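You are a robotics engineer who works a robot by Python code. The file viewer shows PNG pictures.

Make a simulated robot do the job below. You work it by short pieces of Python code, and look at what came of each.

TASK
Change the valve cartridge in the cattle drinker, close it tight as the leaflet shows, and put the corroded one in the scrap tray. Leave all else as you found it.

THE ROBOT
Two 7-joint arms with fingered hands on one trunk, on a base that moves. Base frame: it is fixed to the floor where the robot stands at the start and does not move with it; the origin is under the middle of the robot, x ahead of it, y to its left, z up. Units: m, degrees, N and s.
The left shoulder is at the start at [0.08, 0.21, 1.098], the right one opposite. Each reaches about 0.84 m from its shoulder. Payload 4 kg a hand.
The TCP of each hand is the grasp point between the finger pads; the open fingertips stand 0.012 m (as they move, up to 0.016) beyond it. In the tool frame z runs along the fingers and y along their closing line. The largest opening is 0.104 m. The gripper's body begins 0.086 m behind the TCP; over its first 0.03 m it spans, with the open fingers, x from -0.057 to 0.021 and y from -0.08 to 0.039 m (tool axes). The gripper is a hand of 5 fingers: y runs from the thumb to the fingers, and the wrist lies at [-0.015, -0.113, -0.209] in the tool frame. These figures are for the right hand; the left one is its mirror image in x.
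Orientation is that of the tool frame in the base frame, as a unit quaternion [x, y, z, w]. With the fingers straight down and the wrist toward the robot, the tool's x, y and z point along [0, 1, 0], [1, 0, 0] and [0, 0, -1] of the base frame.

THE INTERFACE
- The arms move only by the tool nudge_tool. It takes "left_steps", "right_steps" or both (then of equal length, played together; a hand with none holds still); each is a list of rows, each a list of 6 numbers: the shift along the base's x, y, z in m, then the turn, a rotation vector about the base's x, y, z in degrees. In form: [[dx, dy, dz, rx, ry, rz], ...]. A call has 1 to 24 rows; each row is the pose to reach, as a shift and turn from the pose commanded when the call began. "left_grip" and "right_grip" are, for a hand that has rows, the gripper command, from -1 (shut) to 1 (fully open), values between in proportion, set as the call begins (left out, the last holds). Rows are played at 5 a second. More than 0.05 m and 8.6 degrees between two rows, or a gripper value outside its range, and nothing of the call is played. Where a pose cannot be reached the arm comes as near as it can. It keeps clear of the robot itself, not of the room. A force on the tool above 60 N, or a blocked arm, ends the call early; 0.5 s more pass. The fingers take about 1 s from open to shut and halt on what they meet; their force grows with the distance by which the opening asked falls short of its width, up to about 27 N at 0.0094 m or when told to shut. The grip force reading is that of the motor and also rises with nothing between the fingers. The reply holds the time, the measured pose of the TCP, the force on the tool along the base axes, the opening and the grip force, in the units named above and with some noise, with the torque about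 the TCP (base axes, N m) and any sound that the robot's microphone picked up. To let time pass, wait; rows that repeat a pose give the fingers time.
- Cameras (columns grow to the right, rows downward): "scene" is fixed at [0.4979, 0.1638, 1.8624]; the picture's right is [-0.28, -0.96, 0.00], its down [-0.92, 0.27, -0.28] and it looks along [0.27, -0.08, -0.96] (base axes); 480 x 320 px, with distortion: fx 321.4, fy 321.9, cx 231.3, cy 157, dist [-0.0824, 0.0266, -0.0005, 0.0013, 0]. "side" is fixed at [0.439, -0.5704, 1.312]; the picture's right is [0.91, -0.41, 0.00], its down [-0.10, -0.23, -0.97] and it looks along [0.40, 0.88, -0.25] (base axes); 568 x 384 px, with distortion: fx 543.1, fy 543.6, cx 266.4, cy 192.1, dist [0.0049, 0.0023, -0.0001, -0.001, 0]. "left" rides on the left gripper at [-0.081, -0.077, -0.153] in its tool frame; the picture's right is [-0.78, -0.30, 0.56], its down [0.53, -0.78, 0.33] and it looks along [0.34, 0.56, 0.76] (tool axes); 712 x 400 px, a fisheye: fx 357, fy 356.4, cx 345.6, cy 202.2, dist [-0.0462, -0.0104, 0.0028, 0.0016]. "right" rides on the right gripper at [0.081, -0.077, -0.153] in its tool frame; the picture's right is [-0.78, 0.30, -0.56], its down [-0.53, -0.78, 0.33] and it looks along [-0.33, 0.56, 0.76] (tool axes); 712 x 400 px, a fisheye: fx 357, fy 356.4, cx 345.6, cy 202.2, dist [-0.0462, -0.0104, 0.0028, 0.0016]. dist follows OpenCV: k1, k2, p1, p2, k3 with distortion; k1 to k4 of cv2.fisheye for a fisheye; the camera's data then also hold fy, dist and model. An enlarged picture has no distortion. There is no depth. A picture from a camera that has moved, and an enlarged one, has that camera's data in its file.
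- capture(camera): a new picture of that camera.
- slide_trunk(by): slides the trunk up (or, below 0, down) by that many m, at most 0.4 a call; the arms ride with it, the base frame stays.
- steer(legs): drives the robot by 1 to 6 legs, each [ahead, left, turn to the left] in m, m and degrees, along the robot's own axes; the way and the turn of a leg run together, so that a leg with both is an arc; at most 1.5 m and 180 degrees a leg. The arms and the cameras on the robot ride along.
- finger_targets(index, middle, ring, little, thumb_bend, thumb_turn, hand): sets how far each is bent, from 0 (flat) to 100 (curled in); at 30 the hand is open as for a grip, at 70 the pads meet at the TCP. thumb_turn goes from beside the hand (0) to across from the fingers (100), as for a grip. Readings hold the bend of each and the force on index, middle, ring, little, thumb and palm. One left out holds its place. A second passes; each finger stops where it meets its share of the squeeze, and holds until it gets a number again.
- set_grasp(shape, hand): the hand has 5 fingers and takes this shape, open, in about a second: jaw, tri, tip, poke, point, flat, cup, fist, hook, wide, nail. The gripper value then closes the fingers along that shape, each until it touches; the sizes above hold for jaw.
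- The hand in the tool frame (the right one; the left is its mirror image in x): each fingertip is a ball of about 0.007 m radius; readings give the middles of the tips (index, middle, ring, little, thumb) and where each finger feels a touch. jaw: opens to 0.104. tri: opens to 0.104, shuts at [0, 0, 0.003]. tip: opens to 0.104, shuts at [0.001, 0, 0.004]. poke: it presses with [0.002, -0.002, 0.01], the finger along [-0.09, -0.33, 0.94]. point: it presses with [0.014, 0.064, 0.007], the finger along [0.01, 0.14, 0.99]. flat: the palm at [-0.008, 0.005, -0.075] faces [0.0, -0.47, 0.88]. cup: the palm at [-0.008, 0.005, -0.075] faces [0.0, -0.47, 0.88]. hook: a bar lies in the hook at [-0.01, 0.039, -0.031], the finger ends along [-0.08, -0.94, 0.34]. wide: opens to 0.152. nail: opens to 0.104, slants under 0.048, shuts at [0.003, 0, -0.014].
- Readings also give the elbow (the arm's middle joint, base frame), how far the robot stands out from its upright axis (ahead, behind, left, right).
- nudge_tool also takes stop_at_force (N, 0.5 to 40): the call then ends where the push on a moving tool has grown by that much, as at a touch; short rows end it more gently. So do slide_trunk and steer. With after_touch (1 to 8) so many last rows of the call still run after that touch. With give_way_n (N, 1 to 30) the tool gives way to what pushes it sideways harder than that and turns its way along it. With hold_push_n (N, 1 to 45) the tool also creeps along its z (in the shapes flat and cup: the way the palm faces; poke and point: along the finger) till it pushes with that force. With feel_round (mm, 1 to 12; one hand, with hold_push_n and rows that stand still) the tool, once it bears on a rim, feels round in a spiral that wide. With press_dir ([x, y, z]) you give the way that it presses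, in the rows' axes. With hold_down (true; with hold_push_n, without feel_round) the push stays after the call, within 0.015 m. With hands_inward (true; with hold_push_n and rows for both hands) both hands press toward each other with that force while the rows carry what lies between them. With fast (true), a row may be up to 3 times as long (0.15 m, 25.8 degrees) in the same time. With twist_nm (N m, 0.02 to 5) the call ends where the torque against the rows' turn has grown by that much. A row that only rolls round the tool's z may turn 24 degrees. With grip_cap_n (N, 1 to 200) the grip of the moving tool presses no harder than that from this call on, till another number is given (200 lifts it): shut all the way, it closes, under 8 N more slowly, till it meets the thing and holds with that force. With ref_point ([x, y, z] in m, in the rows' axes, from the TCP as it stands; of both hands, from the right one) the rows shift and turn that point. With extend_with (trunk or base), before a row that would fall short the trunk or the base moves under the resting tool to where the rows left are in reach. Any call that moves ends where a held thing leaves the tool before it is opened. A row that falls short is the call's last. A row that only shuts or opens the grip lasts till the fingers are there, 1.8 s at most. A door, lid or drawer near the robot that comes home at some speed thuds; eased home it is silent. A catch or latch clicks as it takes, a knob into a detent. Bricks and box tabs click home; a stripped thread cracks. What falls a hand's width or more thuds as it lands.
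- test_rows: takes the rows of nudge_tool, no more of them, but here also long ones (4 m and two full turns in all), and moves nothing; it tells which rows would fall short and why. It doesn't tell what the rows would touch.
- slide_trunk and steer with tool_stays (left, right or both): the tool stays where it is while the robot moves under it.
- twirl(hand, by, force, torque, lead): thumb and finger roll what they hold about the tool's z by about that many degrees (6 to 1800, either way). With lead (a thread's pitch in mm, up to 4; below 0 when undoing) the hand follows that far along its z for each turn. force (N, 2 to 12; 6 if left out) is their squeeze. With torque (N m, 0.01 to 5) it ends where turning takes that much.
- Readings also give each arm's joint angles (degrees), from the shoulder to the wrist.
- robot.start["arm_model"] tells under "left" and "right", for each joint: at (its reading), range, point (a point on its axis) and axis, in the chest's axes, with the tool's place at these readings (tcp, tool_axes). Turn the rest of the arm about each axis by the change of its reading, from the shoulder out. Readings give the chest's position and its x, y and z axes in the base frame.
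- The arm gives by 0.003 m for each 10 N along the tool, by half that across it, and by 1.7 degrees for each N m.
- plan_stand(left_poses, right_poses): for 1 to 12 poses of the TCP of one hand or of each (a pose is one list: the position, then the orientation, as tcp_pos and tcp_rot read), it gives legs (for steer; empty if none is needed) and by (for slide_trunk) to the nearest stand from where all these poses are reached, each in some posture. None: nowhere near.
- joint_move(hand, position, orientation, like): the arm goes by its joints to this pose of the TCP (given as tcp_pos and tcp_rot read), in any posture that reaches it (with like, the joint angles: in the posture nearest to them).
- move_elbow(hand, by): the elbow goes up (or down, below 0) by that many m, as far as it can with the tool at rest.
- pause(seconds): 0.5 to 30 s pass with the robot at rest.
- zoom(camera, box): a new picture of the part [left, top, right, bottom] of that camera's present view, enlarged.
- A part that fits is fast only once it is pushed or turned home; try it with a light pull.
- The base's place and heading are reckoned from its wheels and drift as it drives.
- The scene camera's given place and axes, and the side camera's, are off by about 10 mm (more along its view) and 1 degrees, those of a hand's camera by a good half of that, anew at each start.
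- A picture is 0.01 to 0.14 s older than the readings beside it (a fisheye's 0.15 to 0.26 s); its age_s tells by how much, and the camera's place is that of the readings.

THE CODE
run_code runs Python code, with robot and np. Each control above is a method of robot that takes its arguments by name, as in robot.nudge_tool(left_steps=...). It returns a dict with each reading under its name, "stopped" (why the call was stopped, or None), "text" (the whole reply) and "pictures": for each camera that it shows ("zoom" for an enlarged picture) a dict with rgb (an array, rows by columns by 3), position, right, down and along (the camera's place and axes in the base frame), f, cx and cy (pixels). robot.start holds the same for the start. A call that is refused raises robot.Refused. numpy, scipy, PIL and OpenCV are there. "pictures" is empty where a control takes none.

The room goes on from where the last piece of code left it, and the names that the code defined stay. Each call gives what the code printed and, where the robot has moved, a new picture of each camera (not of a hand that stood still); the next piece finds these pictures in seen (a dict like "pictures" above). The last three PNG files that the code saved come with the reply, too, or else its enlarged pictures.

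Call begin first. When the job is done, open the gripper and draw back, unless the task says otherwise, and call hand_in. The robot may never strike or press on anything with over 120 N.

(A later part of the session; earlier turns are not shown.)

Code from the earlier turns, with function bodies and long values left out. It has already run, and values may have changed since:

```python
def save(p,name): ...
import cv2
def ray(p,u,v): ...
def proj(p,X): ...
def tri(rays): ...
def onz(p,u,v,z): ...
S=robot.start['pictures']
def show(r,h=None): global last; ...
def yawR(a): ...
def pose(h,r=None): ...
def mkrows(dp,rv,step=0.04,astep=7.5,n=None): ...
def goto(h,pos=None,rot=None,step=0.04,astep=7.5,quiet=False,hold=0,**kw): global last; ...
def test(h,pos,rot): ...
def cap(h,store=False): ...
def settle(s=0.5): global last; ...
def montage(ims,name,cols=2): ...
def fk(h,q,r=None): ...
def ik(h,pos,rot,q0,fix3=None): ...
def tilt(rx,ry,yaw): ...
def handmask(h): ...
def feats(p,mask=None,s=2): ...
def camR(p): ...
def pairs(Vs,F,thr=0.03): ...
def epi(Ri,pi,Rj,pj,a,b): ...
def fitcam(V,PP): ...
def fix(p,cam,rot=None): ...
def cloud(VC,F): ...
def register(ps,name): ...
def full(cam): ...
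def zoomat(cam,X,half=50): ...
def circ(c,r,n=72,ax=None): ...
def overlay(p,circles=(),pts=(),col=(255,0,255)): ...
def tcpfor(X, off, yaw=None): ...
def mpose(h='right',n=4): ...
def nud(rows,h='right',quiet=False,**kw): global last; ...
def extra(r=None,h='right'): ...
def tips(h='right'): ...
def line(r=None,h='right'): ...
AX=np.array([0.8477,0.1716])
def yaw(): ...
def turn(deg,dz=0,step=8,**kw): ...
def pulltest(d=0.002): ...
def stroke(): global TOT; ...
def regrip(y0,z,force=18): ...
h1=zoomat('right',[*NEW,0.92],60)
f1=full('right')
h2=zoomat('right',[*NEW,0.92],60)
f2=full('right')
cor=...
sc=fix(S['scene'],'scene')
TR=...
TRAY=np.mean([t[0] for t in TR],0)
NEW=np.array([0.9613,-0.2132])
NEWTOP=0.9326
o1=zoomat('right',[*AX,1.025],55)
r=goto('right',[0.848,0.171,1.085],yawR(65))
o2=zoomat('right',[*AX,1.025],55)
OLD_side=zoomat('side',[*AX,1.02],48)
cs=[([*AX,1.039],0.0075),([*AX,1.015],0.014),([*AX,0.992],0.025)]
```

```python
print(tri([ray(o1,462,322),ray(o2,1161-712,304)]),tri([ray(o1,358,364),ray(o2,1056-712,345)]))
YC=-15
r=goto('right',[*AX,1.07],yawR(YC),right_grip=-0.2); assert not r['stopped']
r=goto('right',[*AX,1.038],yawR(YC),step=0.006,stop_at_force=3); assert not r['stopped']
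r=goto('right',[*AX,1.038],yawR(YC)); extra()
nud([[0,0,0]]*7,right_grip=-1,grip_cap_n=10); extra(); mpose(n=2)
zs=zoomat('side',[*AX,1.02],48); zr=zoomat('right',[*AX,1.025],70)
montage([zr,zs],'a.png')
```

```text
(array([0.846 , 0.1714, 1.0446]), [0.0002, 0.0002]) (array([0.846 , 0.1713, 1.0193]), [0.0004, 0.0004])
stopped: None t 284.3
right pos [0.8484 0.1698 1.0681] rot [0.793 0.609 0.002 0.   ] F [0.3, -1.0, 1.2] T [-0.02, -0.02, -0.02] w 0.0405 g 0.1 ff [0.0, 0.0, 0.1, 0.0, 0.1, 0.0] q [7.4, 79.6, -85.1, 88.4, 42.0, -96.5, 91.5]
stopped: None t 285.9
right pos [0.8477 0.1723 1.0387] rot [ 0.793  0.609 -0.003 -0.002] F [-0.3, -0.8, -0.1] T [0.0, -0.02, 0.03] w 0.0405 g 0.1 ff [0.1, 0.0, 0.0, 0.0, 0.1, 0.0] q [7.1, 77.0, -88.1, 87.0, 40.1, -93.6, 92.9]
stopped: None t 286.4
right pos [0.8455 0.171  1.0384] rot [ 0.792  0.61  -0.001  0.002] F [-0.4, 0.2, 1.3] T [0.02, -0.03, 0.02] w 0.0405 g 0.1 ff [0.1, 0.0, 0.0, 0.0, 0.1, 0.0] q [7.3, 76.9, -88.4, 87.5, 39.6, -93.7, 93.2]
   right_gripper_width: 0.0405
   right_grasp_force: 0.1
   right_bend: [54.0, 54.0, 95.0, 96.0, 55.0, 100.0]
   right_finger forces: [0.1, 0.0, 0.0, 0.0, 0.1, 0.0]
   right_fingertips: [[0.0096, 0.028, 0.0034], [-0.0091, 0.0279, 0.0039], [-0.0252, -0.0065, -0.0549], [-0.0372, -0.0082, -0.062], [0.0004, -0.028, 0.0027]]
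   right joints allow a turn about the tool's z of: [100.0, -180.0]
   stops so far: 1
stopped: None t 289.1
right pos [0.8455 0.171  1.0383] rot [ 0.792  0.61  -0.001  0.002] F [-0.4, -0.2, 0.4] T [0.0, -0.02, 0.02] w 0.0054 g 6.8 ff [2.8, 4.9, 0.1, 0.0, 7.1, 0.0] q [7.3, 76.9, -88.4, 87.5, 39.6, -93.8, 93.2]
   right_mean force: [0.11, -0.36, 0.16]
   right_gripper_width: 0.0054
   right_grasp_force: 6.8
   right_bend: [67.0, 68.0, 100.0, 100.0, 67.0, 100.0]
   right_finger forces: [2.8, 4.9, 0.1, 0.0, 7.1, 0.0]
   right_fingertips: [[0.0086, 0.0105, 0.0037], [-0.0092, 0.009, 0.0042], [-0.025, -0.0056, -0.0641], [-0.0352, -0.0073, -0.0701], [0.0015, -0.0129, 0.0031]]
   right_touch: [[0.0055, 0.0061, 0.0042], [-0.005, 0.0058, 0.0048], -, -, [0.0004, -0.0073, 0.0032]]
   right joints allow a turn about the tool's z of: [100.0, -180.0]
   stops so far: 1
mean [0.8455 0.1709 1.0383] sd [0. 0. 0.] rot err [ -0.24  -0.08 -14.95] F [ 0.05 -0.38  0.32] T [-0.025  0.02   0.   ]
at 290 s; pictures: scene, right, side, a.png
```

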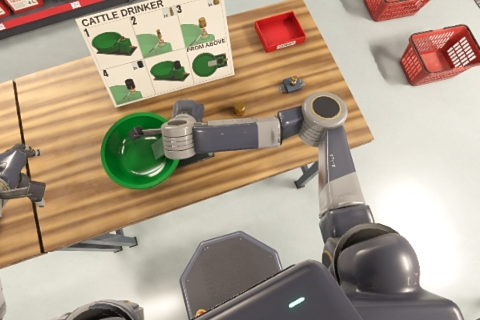

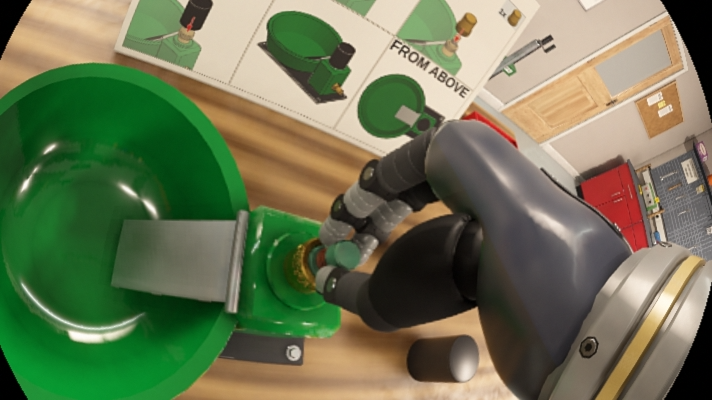

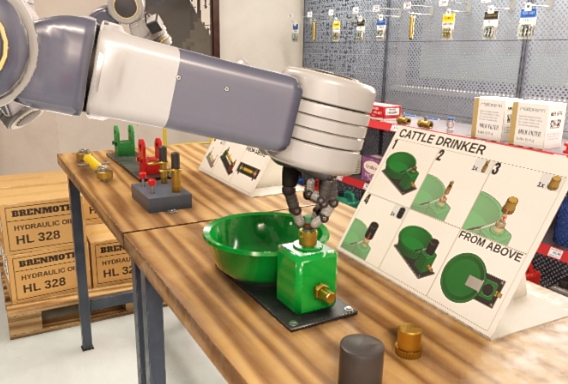

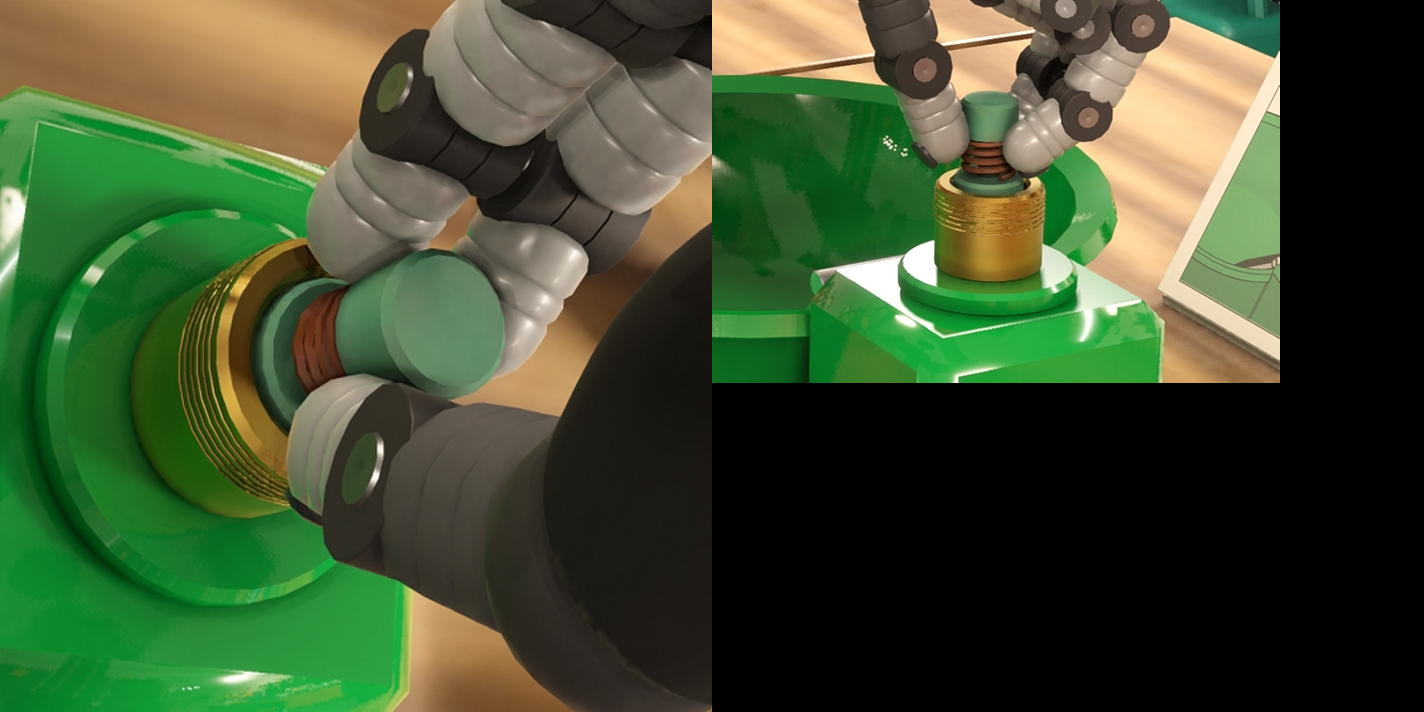

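```python
OLD_GRASP=pose('right'); OLD_zr=zr
nud([[0,0,0]]*4,right_grip=-1,grip_cap_n=16)
for k in range(4):
    r=nud([[0,0,0.001],[0,0,0.002]],quiet=True,stop_at_force=12); line()
    if r['stopped']: break
extra()
zs=zoomat('side',[*AX,1.02],48); zr=zoomat('right',[*AX,1.025],70)
montage([zr,zs],'a.png')
```

```text
stopped: None t 291.0
right pos [0.8456 0.1705 1.0379] rot [ 0.793  0.609 -0.001  0.002] F [-1.1, -0.6, -0.1] T [-0.03, 0.0, 0.02] w 0.0064 g 11.0 ff [6.0, 9.2, 0.0, 0.1, 10.8, 0.1] q [7.3, 76.9, -88.5, 87.5, 39.6, -93.8, 93.2]
[0.8473 0.1717 1.0386] yaw -15.0 F [0.3, -1.1, -0.2] T [-0.03, 0.01, 0.0] ff [6.1, 9.2, 0.0, 0.1, 10.9] w 0.0064  
[0.848  0.1706 1.0424] yaw -15.0 F [1.5, -1.3, -0.9] T [-0.02, -0.02, 0.03] ff [6.0, 9.3, 0.0, 0.0, 10.8] w 0.0064  
[0.8476 0.1712 1.0424] yaw -15.0 F [-0.2, -0.9, -1.8] T [-0.05, 0.0, -0.01] ff [6.1, 9.6, 0.0, 0.1, 11.4] w 0.0067  
[0.8478 0.1712 1.0445] yaw -14.8 F [-0.1, -0.1, -0.6] T [-0.01, 0.02, 0.04] ff [5.9, 7.6, 0.0, 0.0, 10.5] w 0.0057  
   right_gripper_width: 0.0057
   right_grasp_force: 11.6
   right_bend: [67.0, 68.0, 100.0, 100.0, 67.0, 100.0]
   right_finger forces: [5.9, 7.6, 0.0, 0.0, 10.5, 0.1]
   right_fingertips: [[0.0086, 0.0105, 0.0037], [-0.0075, 0.0089, 0.005], [-0.0255, -0.0044, -0.0648], [-0.0377, -0.0067, -0.0705], [-0.0002, -0.0117, 0.0029]]
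   right_touch: [[0.0066, 0.0065, 0.0036], [-0.0044, 0.0064, 0.0058], -, -, [0.0005, -0.0068, 0.0029]]
   right joints allow a turn about the tool's z of: [100.0, -180.0]
   stops so far: 1
at 294 s; pictures: scene, right, side, a.png
```

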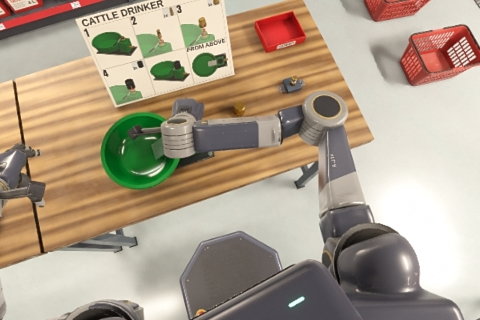

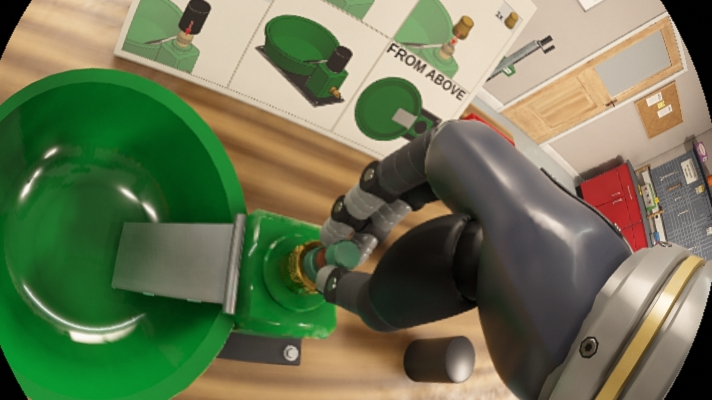

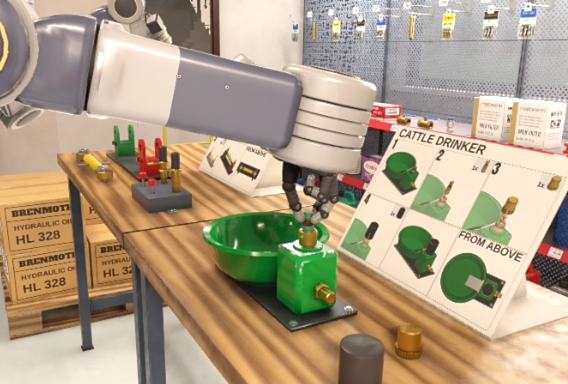

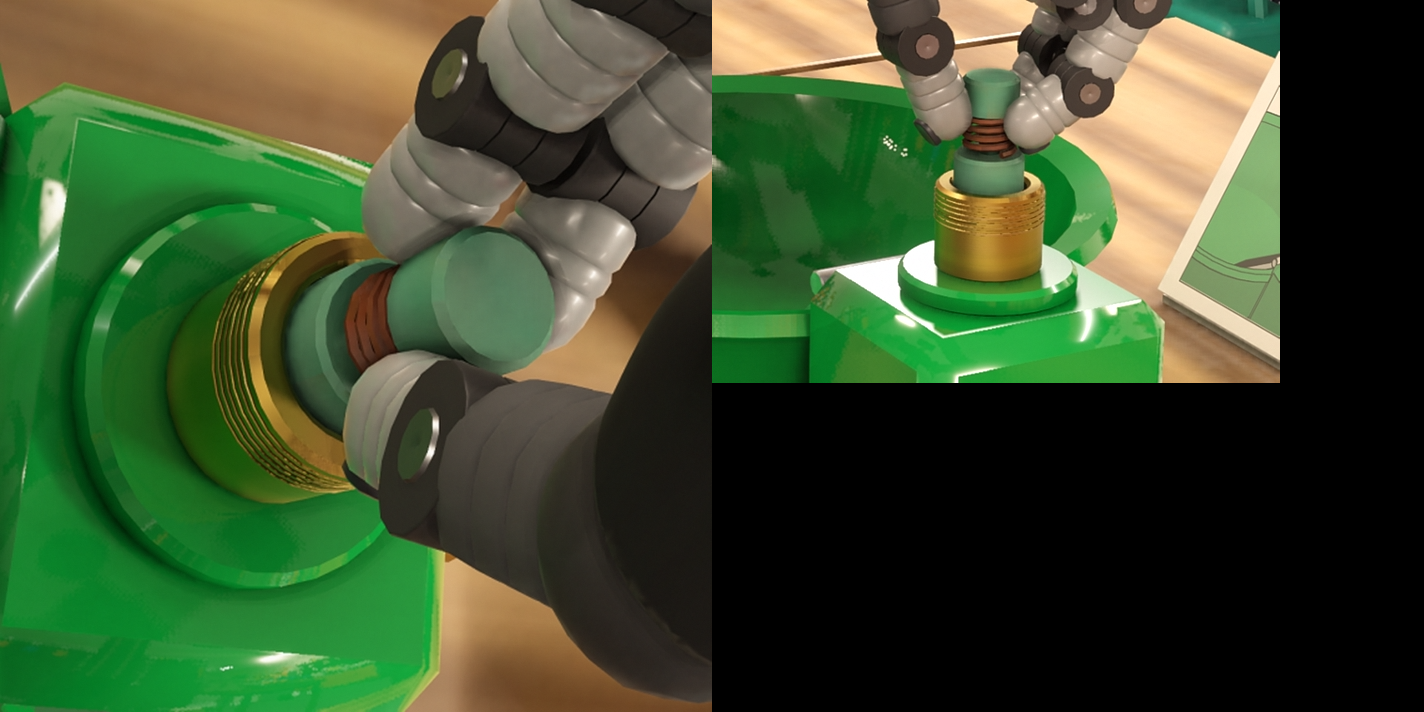

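```python
nud([[0,0,0.004*i] for i in range(1,12)]+[[0,0,0.044]]*3,stop_at_force=6); extra()
zs=zoomat('side',[*AX,1.045],60); zr=zoomat('right',[*AX,1.04],70)
montage([zr,zs],'a.png')
```

```text
stopped: None t 297.3
right pos [0.8467 0.1707 1.089 ] rot [ 0.793  0.609 -0.001  0.002] F [0.3, -1.0, -0.1] T [0.0, 0.0, -0.02] w 0.0065 g 15.9 ff [8.8, 9.4, 0.0, 0.0, 15.3, 0.1] q [6.9, 82.0, -83.4, 88.5, 44.2, -98.5, 90.5]
   right_mean force: [-0.1, 0.13, -0.91]
   right_gripper_width: 0.0065
   right_grasp_force: 15.9
   right_bend: [67.0, 68.0, 100.0, 100.0, 66.0, 100.0]
   right_finger forces: [8.8, 9.4, 0.0, 0.0, 15.3, 0.1]
   right_fingertips: [[0.0079, 0.0106, 0.0036], [-0.0091, 0.0084, 0.0048], [-0.0255, -0.0044, -0.0648], [-0.0377, -0.0067, -0.0705], [0.0009, -0.0118, 0.0034]]
   right_touch: [[0.0055, 0.0078, 0.0043], [-0.0064, 0.0041, 0.0051], -, -, [0.001, -0.0068, 0.0033]]
   right joints allow a turn about the tool's z of: [100.0, -180.0]
   stops so far: 1
at 297 s; pictures: scene, right, side, a.png
```

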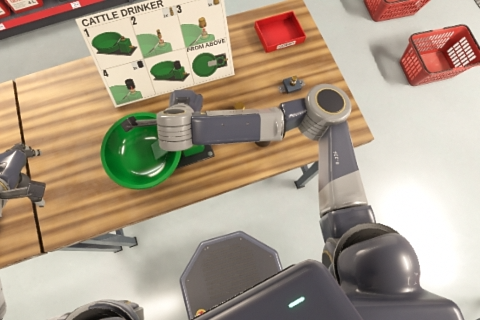

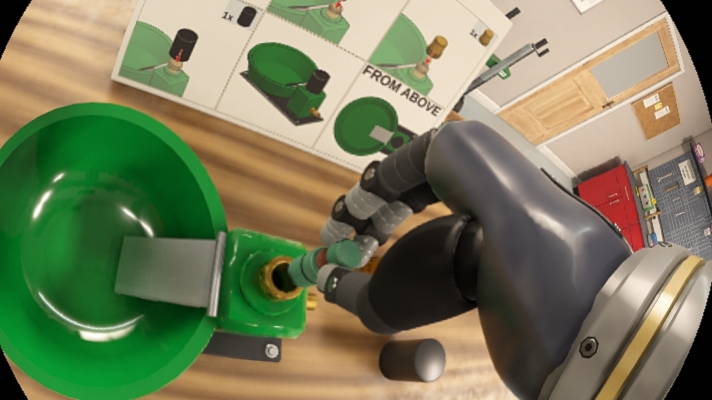

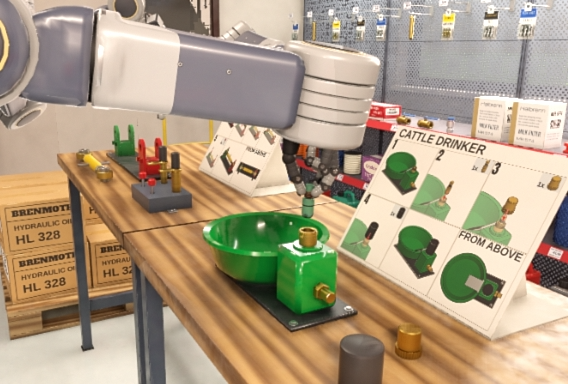

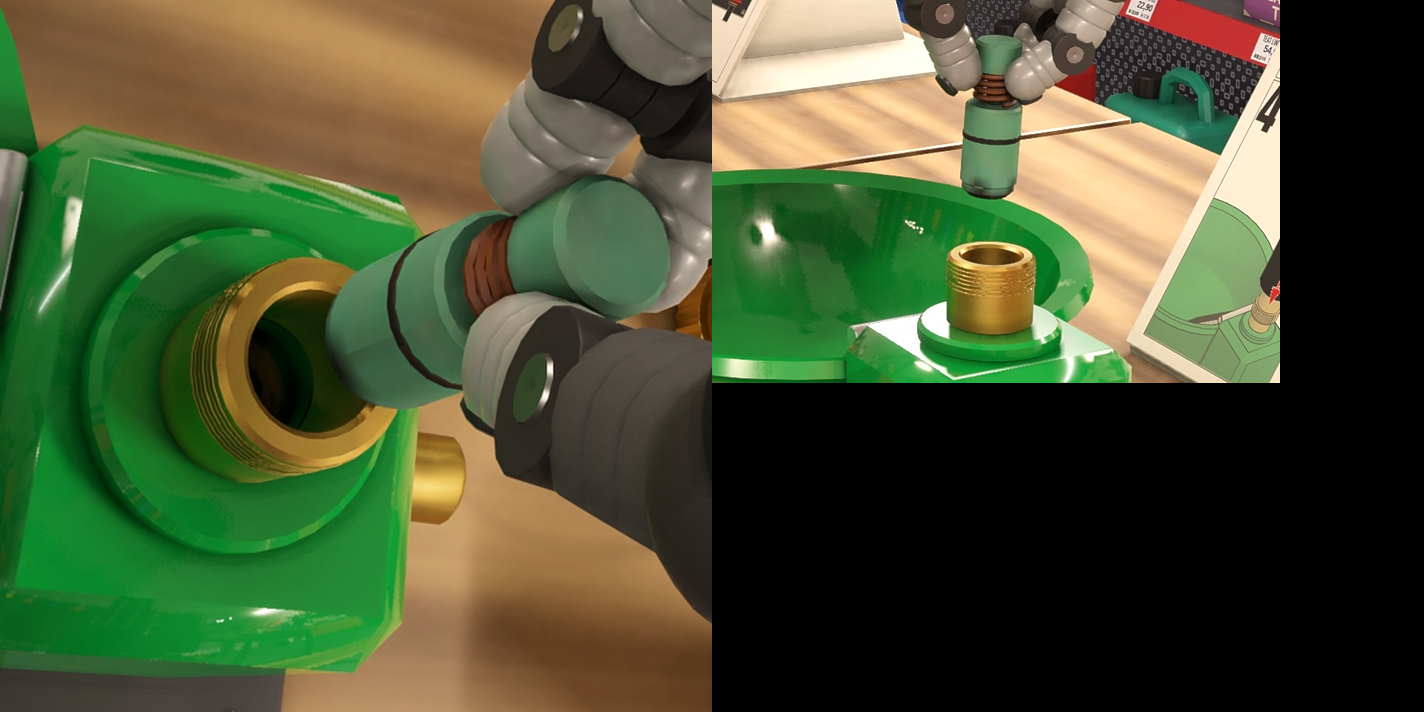

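```python
OLDP=np.array([0.99,-0.10])
r=goto('right',[0.86,0.12,1.11],yawR(YC),step=0.025); assert not r['stopped']
r=goto('right',[*OLDP,1.06],yawR(YC),step=0.025); assert not r['stopped']
r=goto('right',[*OLDP,0.945],yawR(YC),step=0.02); assert not r['stopped']
r=nud([[0,0,-0.0012*i] for i in range(1,22)],stop_at_force=2.0); extra(); mpose(n=2)
zs=zoomat('side',[*OLDP,0.91],60); zr=zoomat('right',[*OLDP,0.91],70)
montage([zr,zs],'a.png')
```

```text
stopped: None t 298.4
right pos [0.8606 0.121  1.1106] rot [0.792 0.61  0.    0.001] F [-0.4, 0.0, -1.1] T [-0.03, -0.04, 0.03] w 0.0061 g 16.0 ff [8.3, 9.7, 0.0, 0.0, 14.8, 0.0] q [15.8, 84.3, -81.0, 92.6, 46.9, -97.8, 85.0]
stopped: None t 301.6
right pos [ 0.9915 -0.0996  1.0581] rot [ 0.796  0.606  0.001 -0.002] F [-0.3, 0.1, -0.3] T [-0.01, 0.01, -0.01] w 0.0061 g 16.2 ff [8.3, 10.2, 0.0, 0.1, 14.4, 0.0] q [38.4, 78.6, -82.0, 70.1, 48.8, -68.1, 50.6]
stopped: None t 303.2
right pos [ 0.989  -0.1023  0.946 ] rot [ 0.793  0.609  0.    -0.001] F [0.4, 0.1, -0.8] T [0.01, -0.02, 0.01] w 0.0061 g 16.0 ff [8.9, 9.2, 0.1, 0.0, 14.1, 0.0] q [37.5, 67.5, -88.3, 63.5, 40.0, -56.0, 53.2]
stopped: stopped in row 19 (right hand): the force on the tool changed by as much as was asked; the commanded pose now lies on the row's line, as far along as the tool got t 307.5
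right pos [ 0.989  -0.1012  0.9281] rot [ 0.794  0.609  0.    -0.001] F [-0.6, 1.6, -0.8] T [0.0, 0.0, -0.03] w 0.0058 g 15.7 ff [8.6, 10.8, 0.0, 0.1, 15.3, 0.0] q [36.8, 66.2, -89.6, 61.6, 39.0, -53.6, 54.1]
   right_gripper_width: 0.0058
   right_grasp_force: 15.7
   right_bend: [68.0, 69.0, 100.0, 100.0, 67.0, 100.0]
   right_finger forces: [8.6, 10.8, 0.0, 0.1, 15.3, 0.0]
   right_fingertips: [[0.0084, 0.0093, 0.0039], [-0.0092, 0.0081, 0.0041], [-0.0255, -0.0044, -0.0648], [-0.0377, -0.0067, -0.0705], [-0.0008, -0.0112, 0.0028]]
   right_touch: [[0.0049, 0.007, 0.0044], [-0.0063, 0.0046, 0.0052], -, -, [-0.0001, -0.0064, 0.0032]]
   right joints allow a turn about the tool's z of: [70.0, -80.0]
   stops so far: 1
   stopped in row 19 (right hand): the force on the tool changed by as much as was asked; the commanded pose now lies on the row's line, as far along as the tool got
mean [ 0.9889 -0.1012  0.9281] sd [0. 0. 0.] rot err [  0.12   0.12 -15.02] F [-0.02  0.36  0.05] T [ 0.015  0.    -0.005]
at 309 s; pictures: scene, right, side, a.png
```

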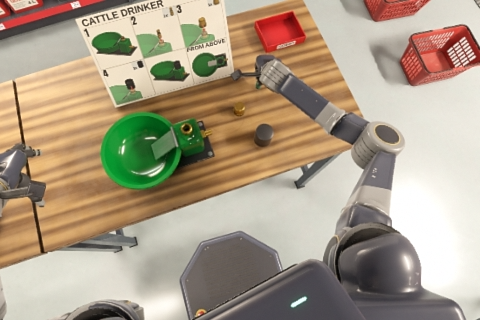

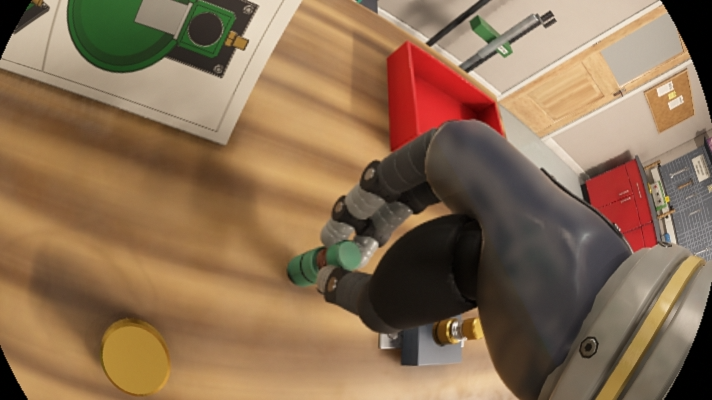

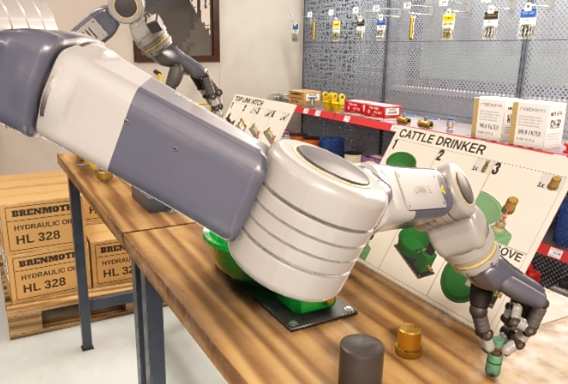

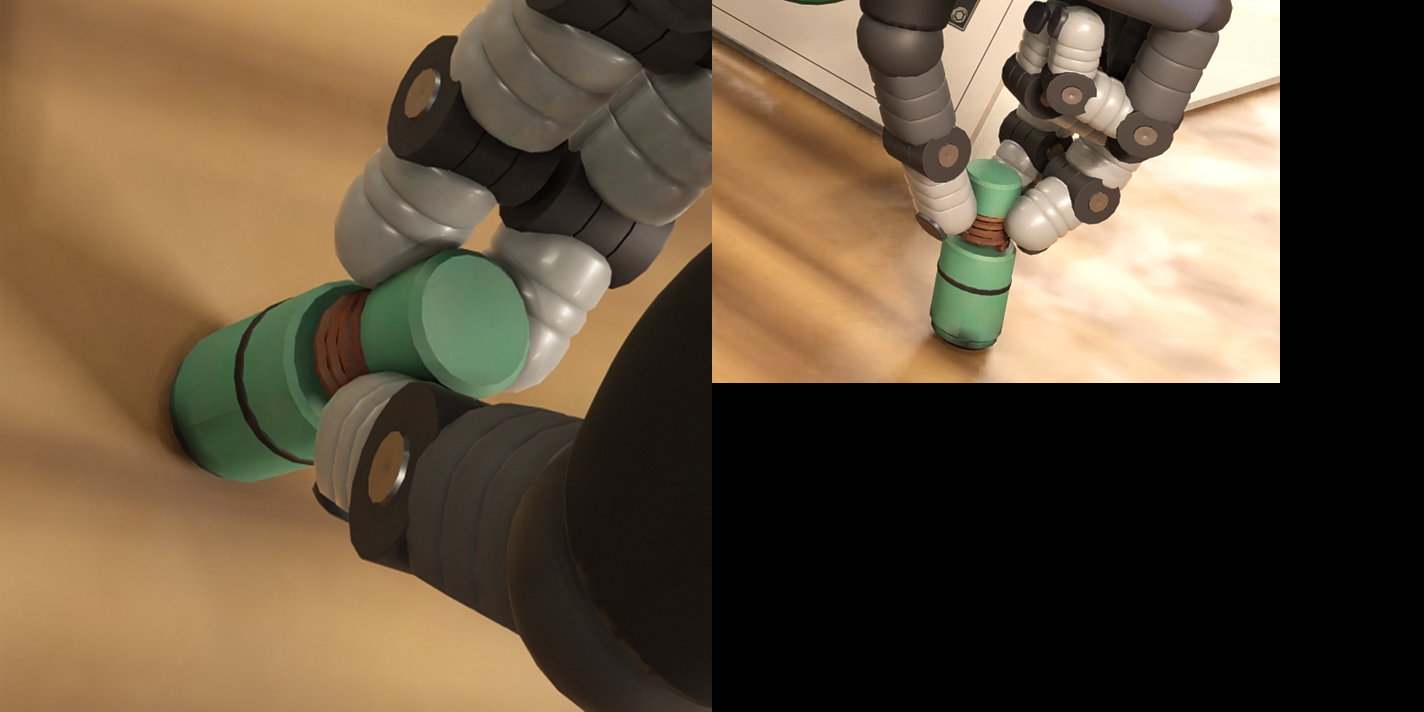

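```python
OLD_SET=pose('right')
nud([[0,0,0]]*3,right_grip=-1,grip_cap_n=3)
nud([[0,0,0]]*3,right_grip=-0.65)
nud([[0,0,0]]*3,right_grip=-0.2)
r=nud([[0,0,0.008*i] for i in range(1,9)])
zs=zoomat('side',[*OLDP,0.91],60); zr=zoomat('right',[*OLDP,0.91],70)
montage([zr,zs],'a.png')
```

```text
stopped: None t 309.6
right pos [ 0.989  -0.1011  0.9283] rot [ 0.793  0.609  0.    -0.002] F [-0.2, -0.9, 0.1] T [-0.02, 0.04, 0.03] w 0.0055 g 3.6 ff [2.5, 3.5, 0.0, 0.0, 4.2, 0.1] q [36.9, 66.2, -89.6, 61.6, 39.0, -53.6, 54.1]
stopped: None t 311.4
right pos [ 0.9889 -0.1012  0.9281] rot [ 0.794  0.609  0.    -0.002] F [0.2, 0.1, -0.5] T [-0.03, 0.0, 0.0] w 0.0188 g 0.0 ff [0.0, 0.1, 0.0, 0.1, 0.0, 0.0] q [36.9, 66.2, -89.6, 61.6, 39.0, -53.6, 54.1]
stopped: None t 312.6
right pos [ 0.9889 -0.1012  0.9281] rot [ 0.794  0.609  0.    -0.001] F [-1.3, 0.0, 0.4] T [-0.02, 0.01, 0.01] w 0.0414 g 0.1 ff [0.0, 0.1, 0.0, 0.0, 0.0, 0.0] q [36.9, 66.2, -89.6, 61.6, 39.0, -53.6, 54.1]
stopped: None t 314.7
right pos [ 0.9884 -0.1017  0.9895] rot [ 0.793  0.609  0.    -0.002] F [0.2, 0.4, 0.7] T [0.0, -0.02, -0.01] w 0.0414 g 0.0 ff [0.0, 0.1, 0.0, 0.0, 0.1, 0.1] q [38.5, 71.9, -86.4, 67.6, 43.5, -61.0, 52.4]
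at 315 s; pictures: scene, right, side, a.png
```

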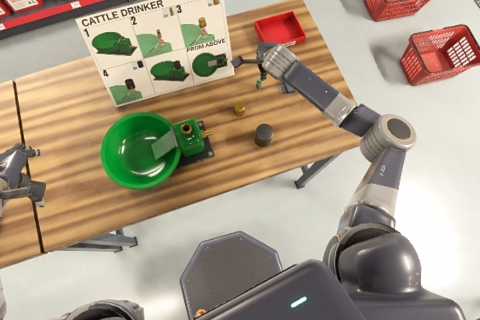

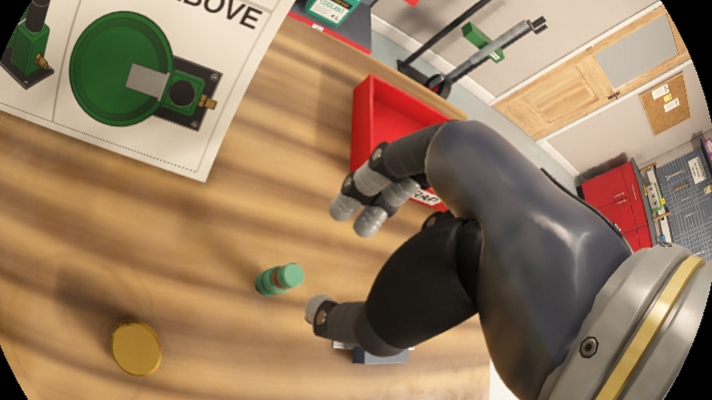

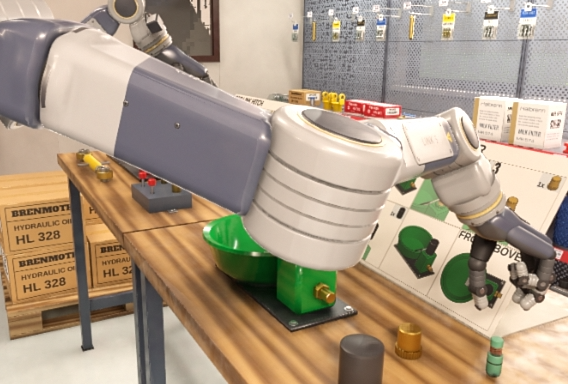

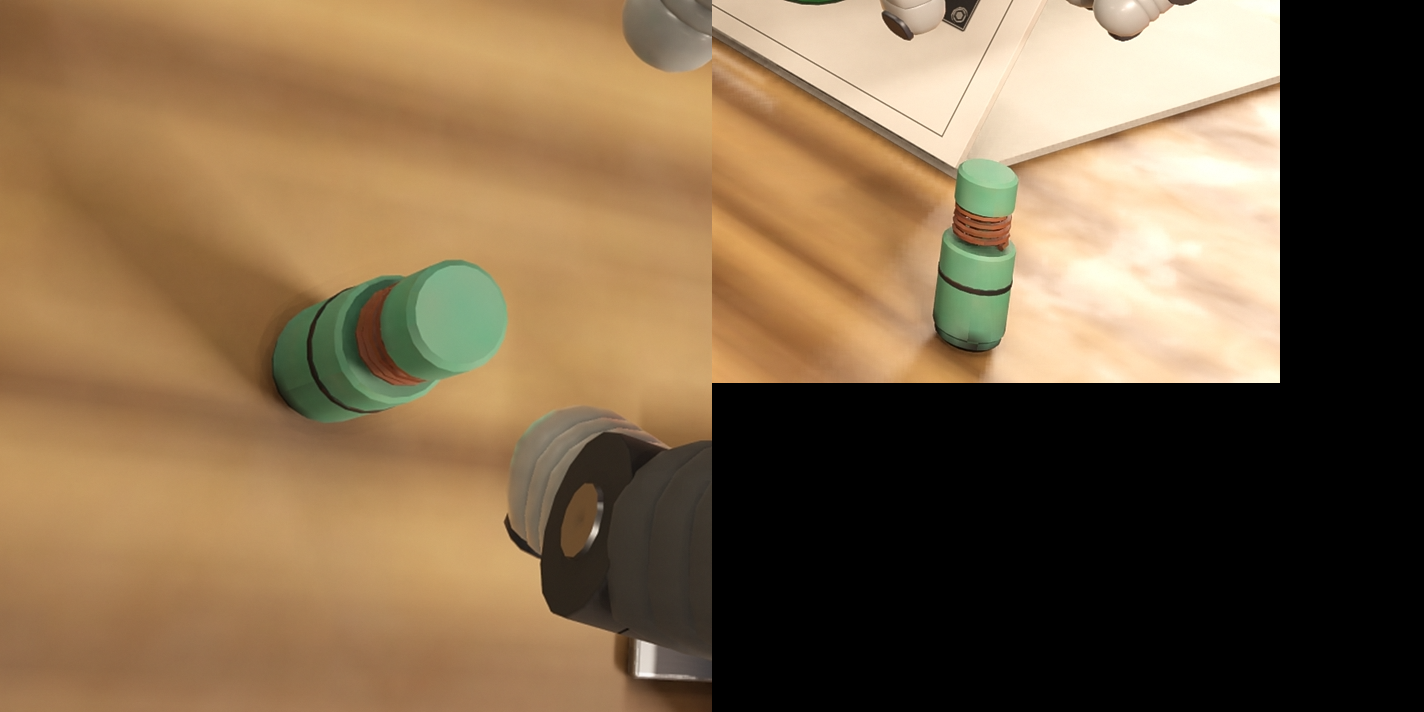

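```python
r=goto('right',[*NEW,0.99],yawR(YC)); assert not r['stopped']
r=goto('right',[*NEW,0.96],yawR(YC),step=0.01); settle()
z1=zoomat('right',[*NEW,0.92],70)
r=goto('right',[*NEW,0.9285],yawR(YC),step=0.006,stop_at_force=3); assert not r['stopped']
settle(); p,_=pose('right')
if np.linalg.norm(p-[*NEW,0.9285])>0.0012: goto('right',[*NEW,0.9285],yawR(YC)); settle()
z2=zoomat('right',[*NEW,0.92],70)
cs=[([*NEW,NEWTOP],0.008)]
montage([overlay(z1,cs),overlay(z2,cs,[pose('right')[0]])],'a.png')
```

```text
stopped: None t 316.1
right pos [ 0.9609 -0.2122  0.9933] rot [0.793 0.61  0.001 0.002] F [-0.2, -0.5, 0.0] T [0.01, -0.01, 0.01] w 0.0414 g 0.0 ff [0.0, 0.0, 0.0, 0.0, 0.0, 0.0] q [53.7, 71.7, -86.6, 69.4, 49.8, -55.3, 38.0]
stopped: None t 317.3
right pos [ 0.9617 -0.2133  0.9591] rot [0.793 0.61  0.001 0.002] F [0.1, -0.9, 0.0] T [0.01, -0.01, 0.03] w 0.0414 g 0.0 ff [0.1, 0.0, 0.1, 0.1, 0.0, 0.0] q [53.1, 68.0, -87.8, 66.6, 46.7, -51.8, 38.0]
stopped: None t 319.4
right pos [ 0.9607 -0.2136  0.9269] rot [ 0.795  0.607 -0.001 -0.002] F [0.1, 0.4, 0.1] T [0.03, -0.01, 0.0] w 0.0414 g 0.0 ff [0.0, 0.0, 0.1, 0.0, 0.1, 0.0] q [51.9, 65.4, -89.2, 63.0, 45.3, -48.5, 38.4]
stopped: None t 320.4
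right pos [ 0.962  -0.2132  0.927 ] rot [ 0.795  0.607 -0.001 -0.002] F [1.0, 0.3, 0.4] T [0.0, 0.01, 0.03] w 0.0414 g 0.0 ff [0.1, 0.0, 0.0, 0.0, 0.0, 0.0] q [51.9, 65.5, -89.1, 63.2, 45.3, -48.7, 38.5]
at 321 s; pictures: scene, right, side, a.png
```

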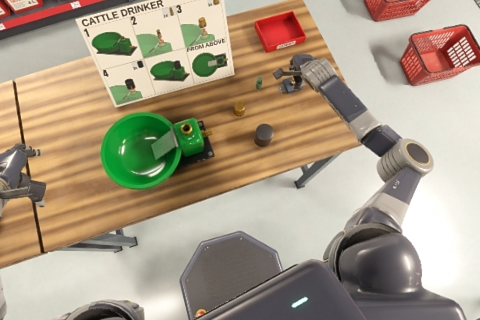

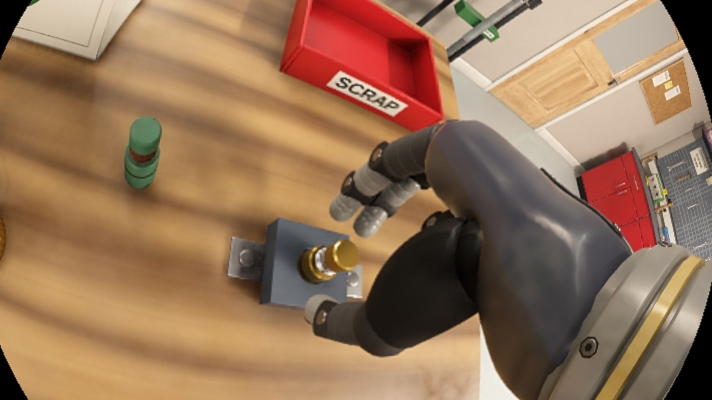

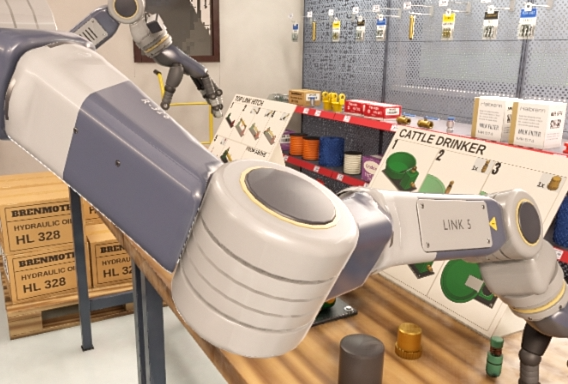

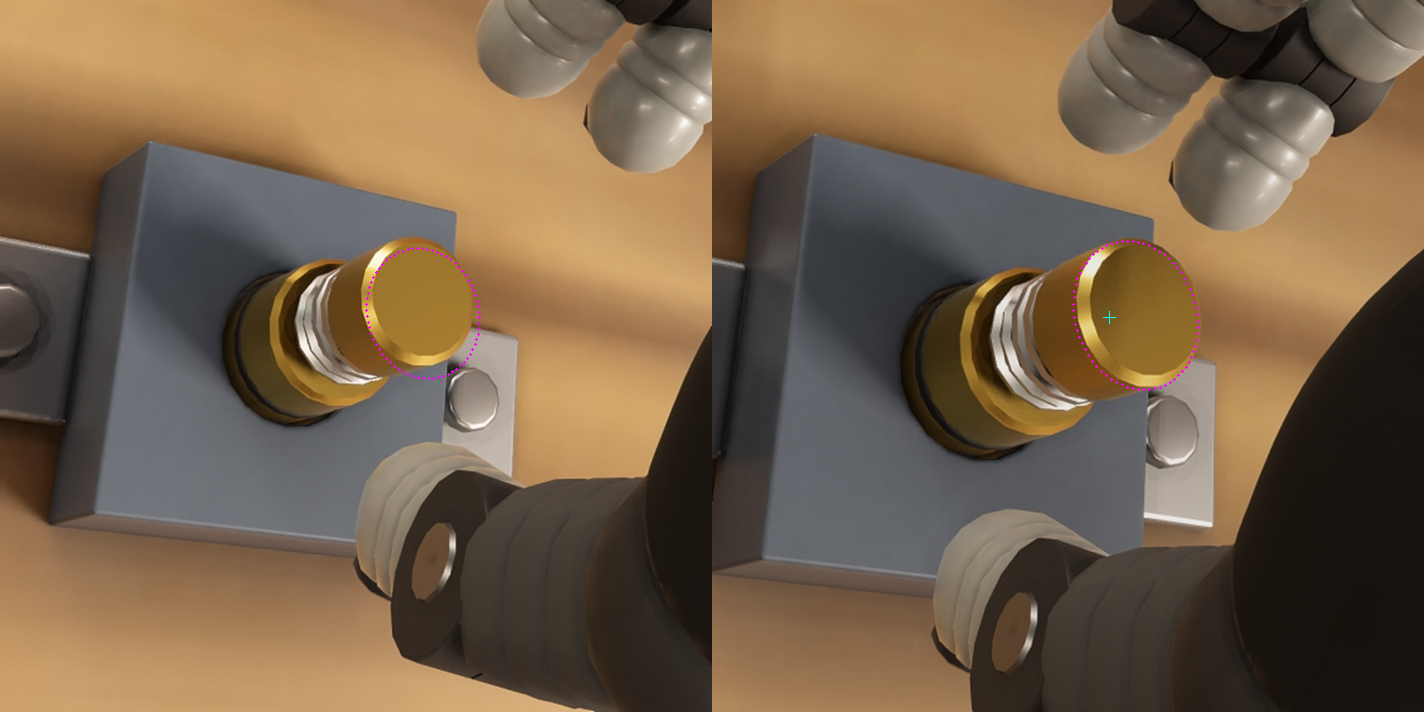

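```python
nud([[0,0,0]]*7,right_grip=-1,grip_cap_n=10); nud([[0,0,0]]*4,right_grip=-1,grip_cap_n=16); extra()
z1=zoomat('right',[*NEW,0.915],70)
r=nud([[0,0,0.003*i] for i in range(1,14)]+[[0,0,0.039]]*3,stop_at_force=6); extra()
z2=zoomat('right',[*NEW,0.95],70)
montage([z1,z2],'a.png')
```

```text
stopped: None t 323.6
right pos [ 0.9623 -0.213   0.9271] rot [ 0.795  0.607  0.    -0.001] F [0.5, 0.7, 0.1] T [-0.03, -0.02, -0.03] w 0.0058 g 7.1 ff [4.7, 3.1, 0.0, 0.1, 6.6, 0.0] q [51.9, 65.5, -89.1, 63.2, 45.3, -48.7, 38.5]
stopped: None t 324.5
right pos [ 0.9623 -0.2131  0.9271] rot [ 0.795  0.607  0.    -0.001] F [0.9, 0.3, -0.7] T [0.01, -0.05, 0.0] w 0.005 g 11.1 ff [7.2, 5.5, 0.0, 0.0, 10.4, 0.0] q [51.9, 65.5, -89.1, 63.2, 45.3, -48.7, 38.5]
   right_mean force: [0.61, 0.13, -0.07]
   right_gripper_width: 0.005
   right_grasp_force: 11.1
   right_bend: [67.0, 69.0, 100.0, 100.0, 65.0, 100.0]
   right_finger forces: [7.2, 5.5, 0.0, 0.0, 10.4, 0.0]
   right_fingertips: [[0.0103, 0.0061, 0.0044], [-0.0082, 0.0096, 0.0049], [-0.0267, -0.0047, -0.0653], [-0.037, -0.0057, -0.0699], [-0.0006, -0.0141, 0.0032]]
   right_touch: [[0.0053, 0.004, 0.0054], [-0.0042, 0.0054, 0.0057], -, -, [0.0009, -0.0093, 0.003]]
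   right joints allow a turn about the tool's z of: [90.0, -70.0]
   stops so far: 1
stopped: None t 327.9
right pos [ 0.9608 -0.2139  0.9688] rot [ 0.795  0.607  0.    -0.001] F [-0.2, 0.0, 0.0] T [-0.01, -0.01, 0.0] w 0.0047 g 16.4 ff [13.4, 10.4, 0.0, 0.0, 15.6, 0.1] q [53.0, 69.6, -87.6, 67.2, 48.2, -53.4, 38.3]
   right_mean force: [-0.11, -0.13, -0.66]
   right_gripper_width: 0.0047
   right_grasp_force: 16.4
   right_bend: [68.0, 70.0, 100.0, 100.0, 65.0, 100.0]
   right_finger forces: [13.4, 10.4, 0.0, 0.0, 15.6, 0.1]
   right_fingertips: [[0.0076, 0.0074, 0.0053], [-0.0094, 0.0077, 0.0043], [-0.0267, -0.0047, -0.0653], [-0.037, -0.0057, -0.0699], [-0.0001, -0.0129, 0.0034]]
   right_touch: [[0.0057, 0.0036, 0.0052], [-0.008, 0.0045, 0.0049], -, -, [-0.0005, -0.0083, 0.0027]]
   right joints allow a turn about the tool's z of: [90.0, -80.0]
   stops so far: 1
at 328 s; pictures: scene, right, side, a.png
```

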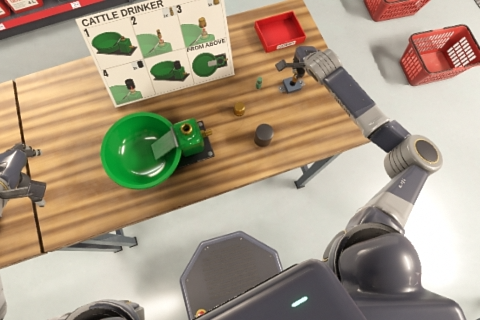

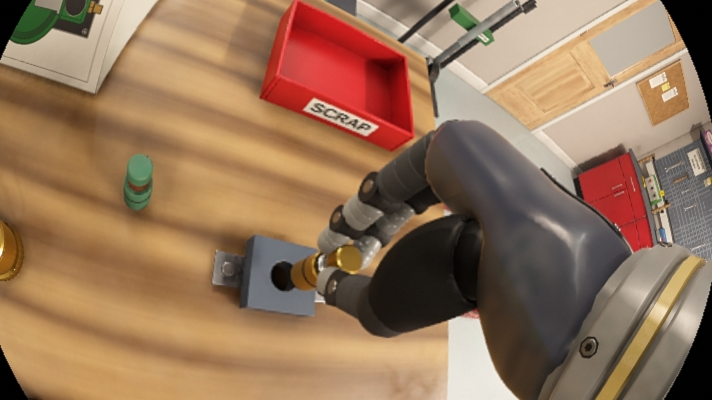

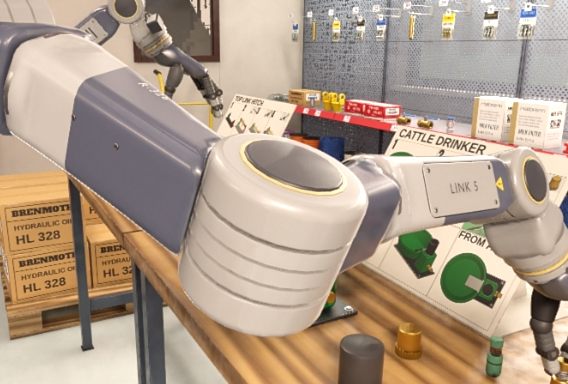

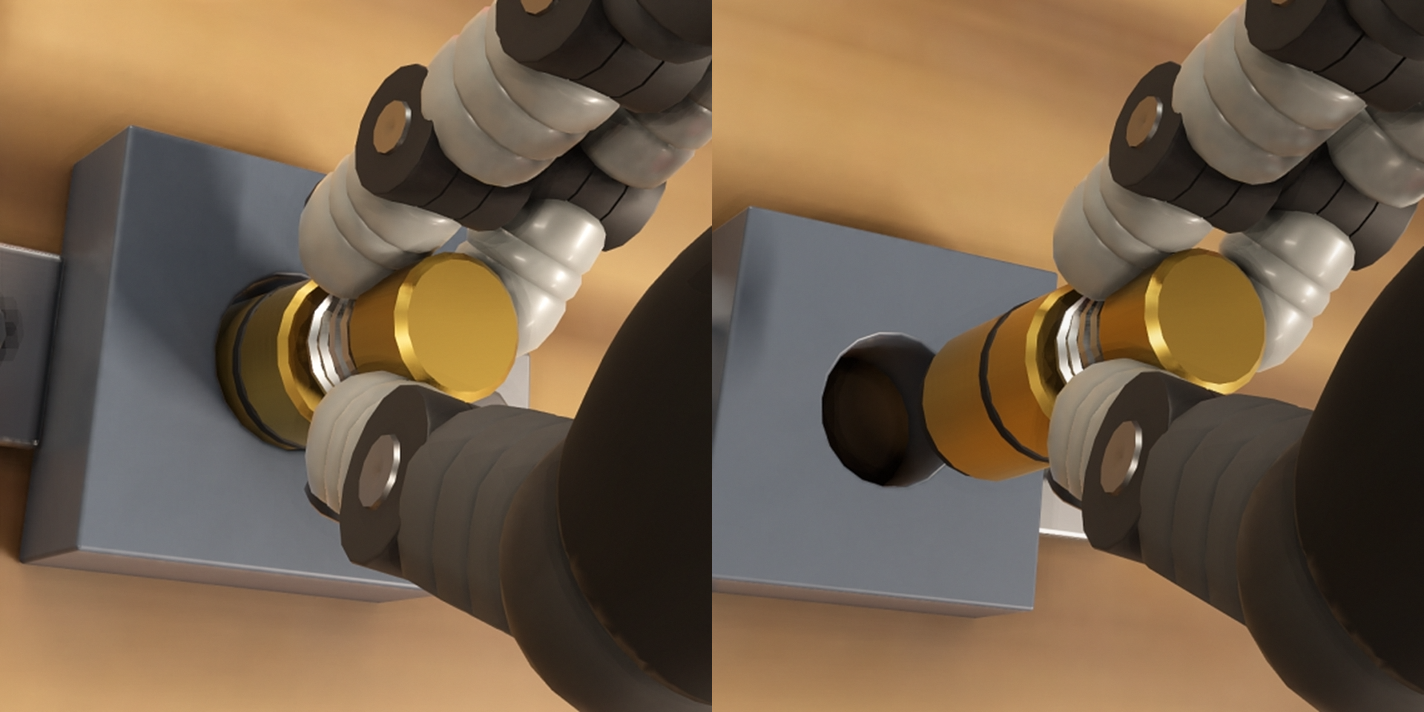

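```python
AX=np.array([0.8462,0.1712])
r=goto('right',[0.955,-0.20,1.10],yawR(YC),step=0.025); assert not r['stopped']
r=goto('right',[*AX,1.11],yawR(YC),step=0.025); assert not r['stopped']
r=goto('right',[*AX,1.078],yawR(YC),step=0.006,stop_at_force=3); assert not r['stopped']
settle(); extra()
zs=zoomat('side',[*AX,1.045],48); zr=zoomat('right',[*AX,1.04],60)
montage([zr,cv2.resize(np.asarray(zs['rgb']),None,fx=1.8,fy=1.8,interpolation=cv2.INTER_CUBIC)],'a.png')
```

```text
stopped: None t 329.7
right pos [ 0.9576 -0.1976  1.0984] rot [ 0.792  0.611 -0.001 -0.001] F [0.2, 0.1, -1.0] T [0.03, -0.02, 0.0] w 0.0047 g 16.0 ff [13.0, 11.1, 0.0, 0.1, 15.8, 0.0] q [53.6, 82.1, -80.0, 75.6, 57.7, -67.6, 38.3]
stopped: None t 334.0
right pos [0.8469 0.1697 1.1121] rot [0.792 0.611 0.001 0.003] F [-0.4, -1.6, -0.1] T [0.01, 0.02, 0.0] w 0.0047 g 15.9 ff [8.9, 11.6, 0.0, 0.0, 16.5, 0.0] q [7.2, 85.1, -82.9, 89.1, 47.2, -99.2, 90.6]
stopped: None t 336.0
right pos [0.8459 0.1699 1.0767] rot [ 0.794  0.608 -0.001 -0.001] F [-1.1, 0.2, -0.2] T [0.01, 0.05, 0.01] w 0.0036 g 16.0 ff [7.2, 12.3, 0.0, 0.0, 15.8, 0.0] q [7.3, 80.8, -85.6, 88.7, 43.7, -96.8, 92.3]
   right_mean force: [0.12, -0.38, -0.35]
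   right_gripper_width: 0.0037
   right_grasp_force: 16.0
   right_bend: [68.0, 69.0, 100.0, 100.0, 65.0, 100.0]
   right_finger forces: [8.3, 12.8, 0.1, 0.0, 16.1, 0.0]
   right_fingertips: [[0.0089, 0.0048, 0.0048], [-0.0059, 0.0088, 0.0042], [-0.0267, -0.0047, -0.0653], [-0.037, -0.0057, -0.0699], [0.0016, -0.0142, 0.0032]]
   right_touch: [[0.0061, 0.0025, 0.0042], [-0.0043, 0.0056, 0.0044], -, -, [0.0007, -0.008, 0.0034]]
   stops so far: 1
at 337 s; pictures: scene, right, side
```

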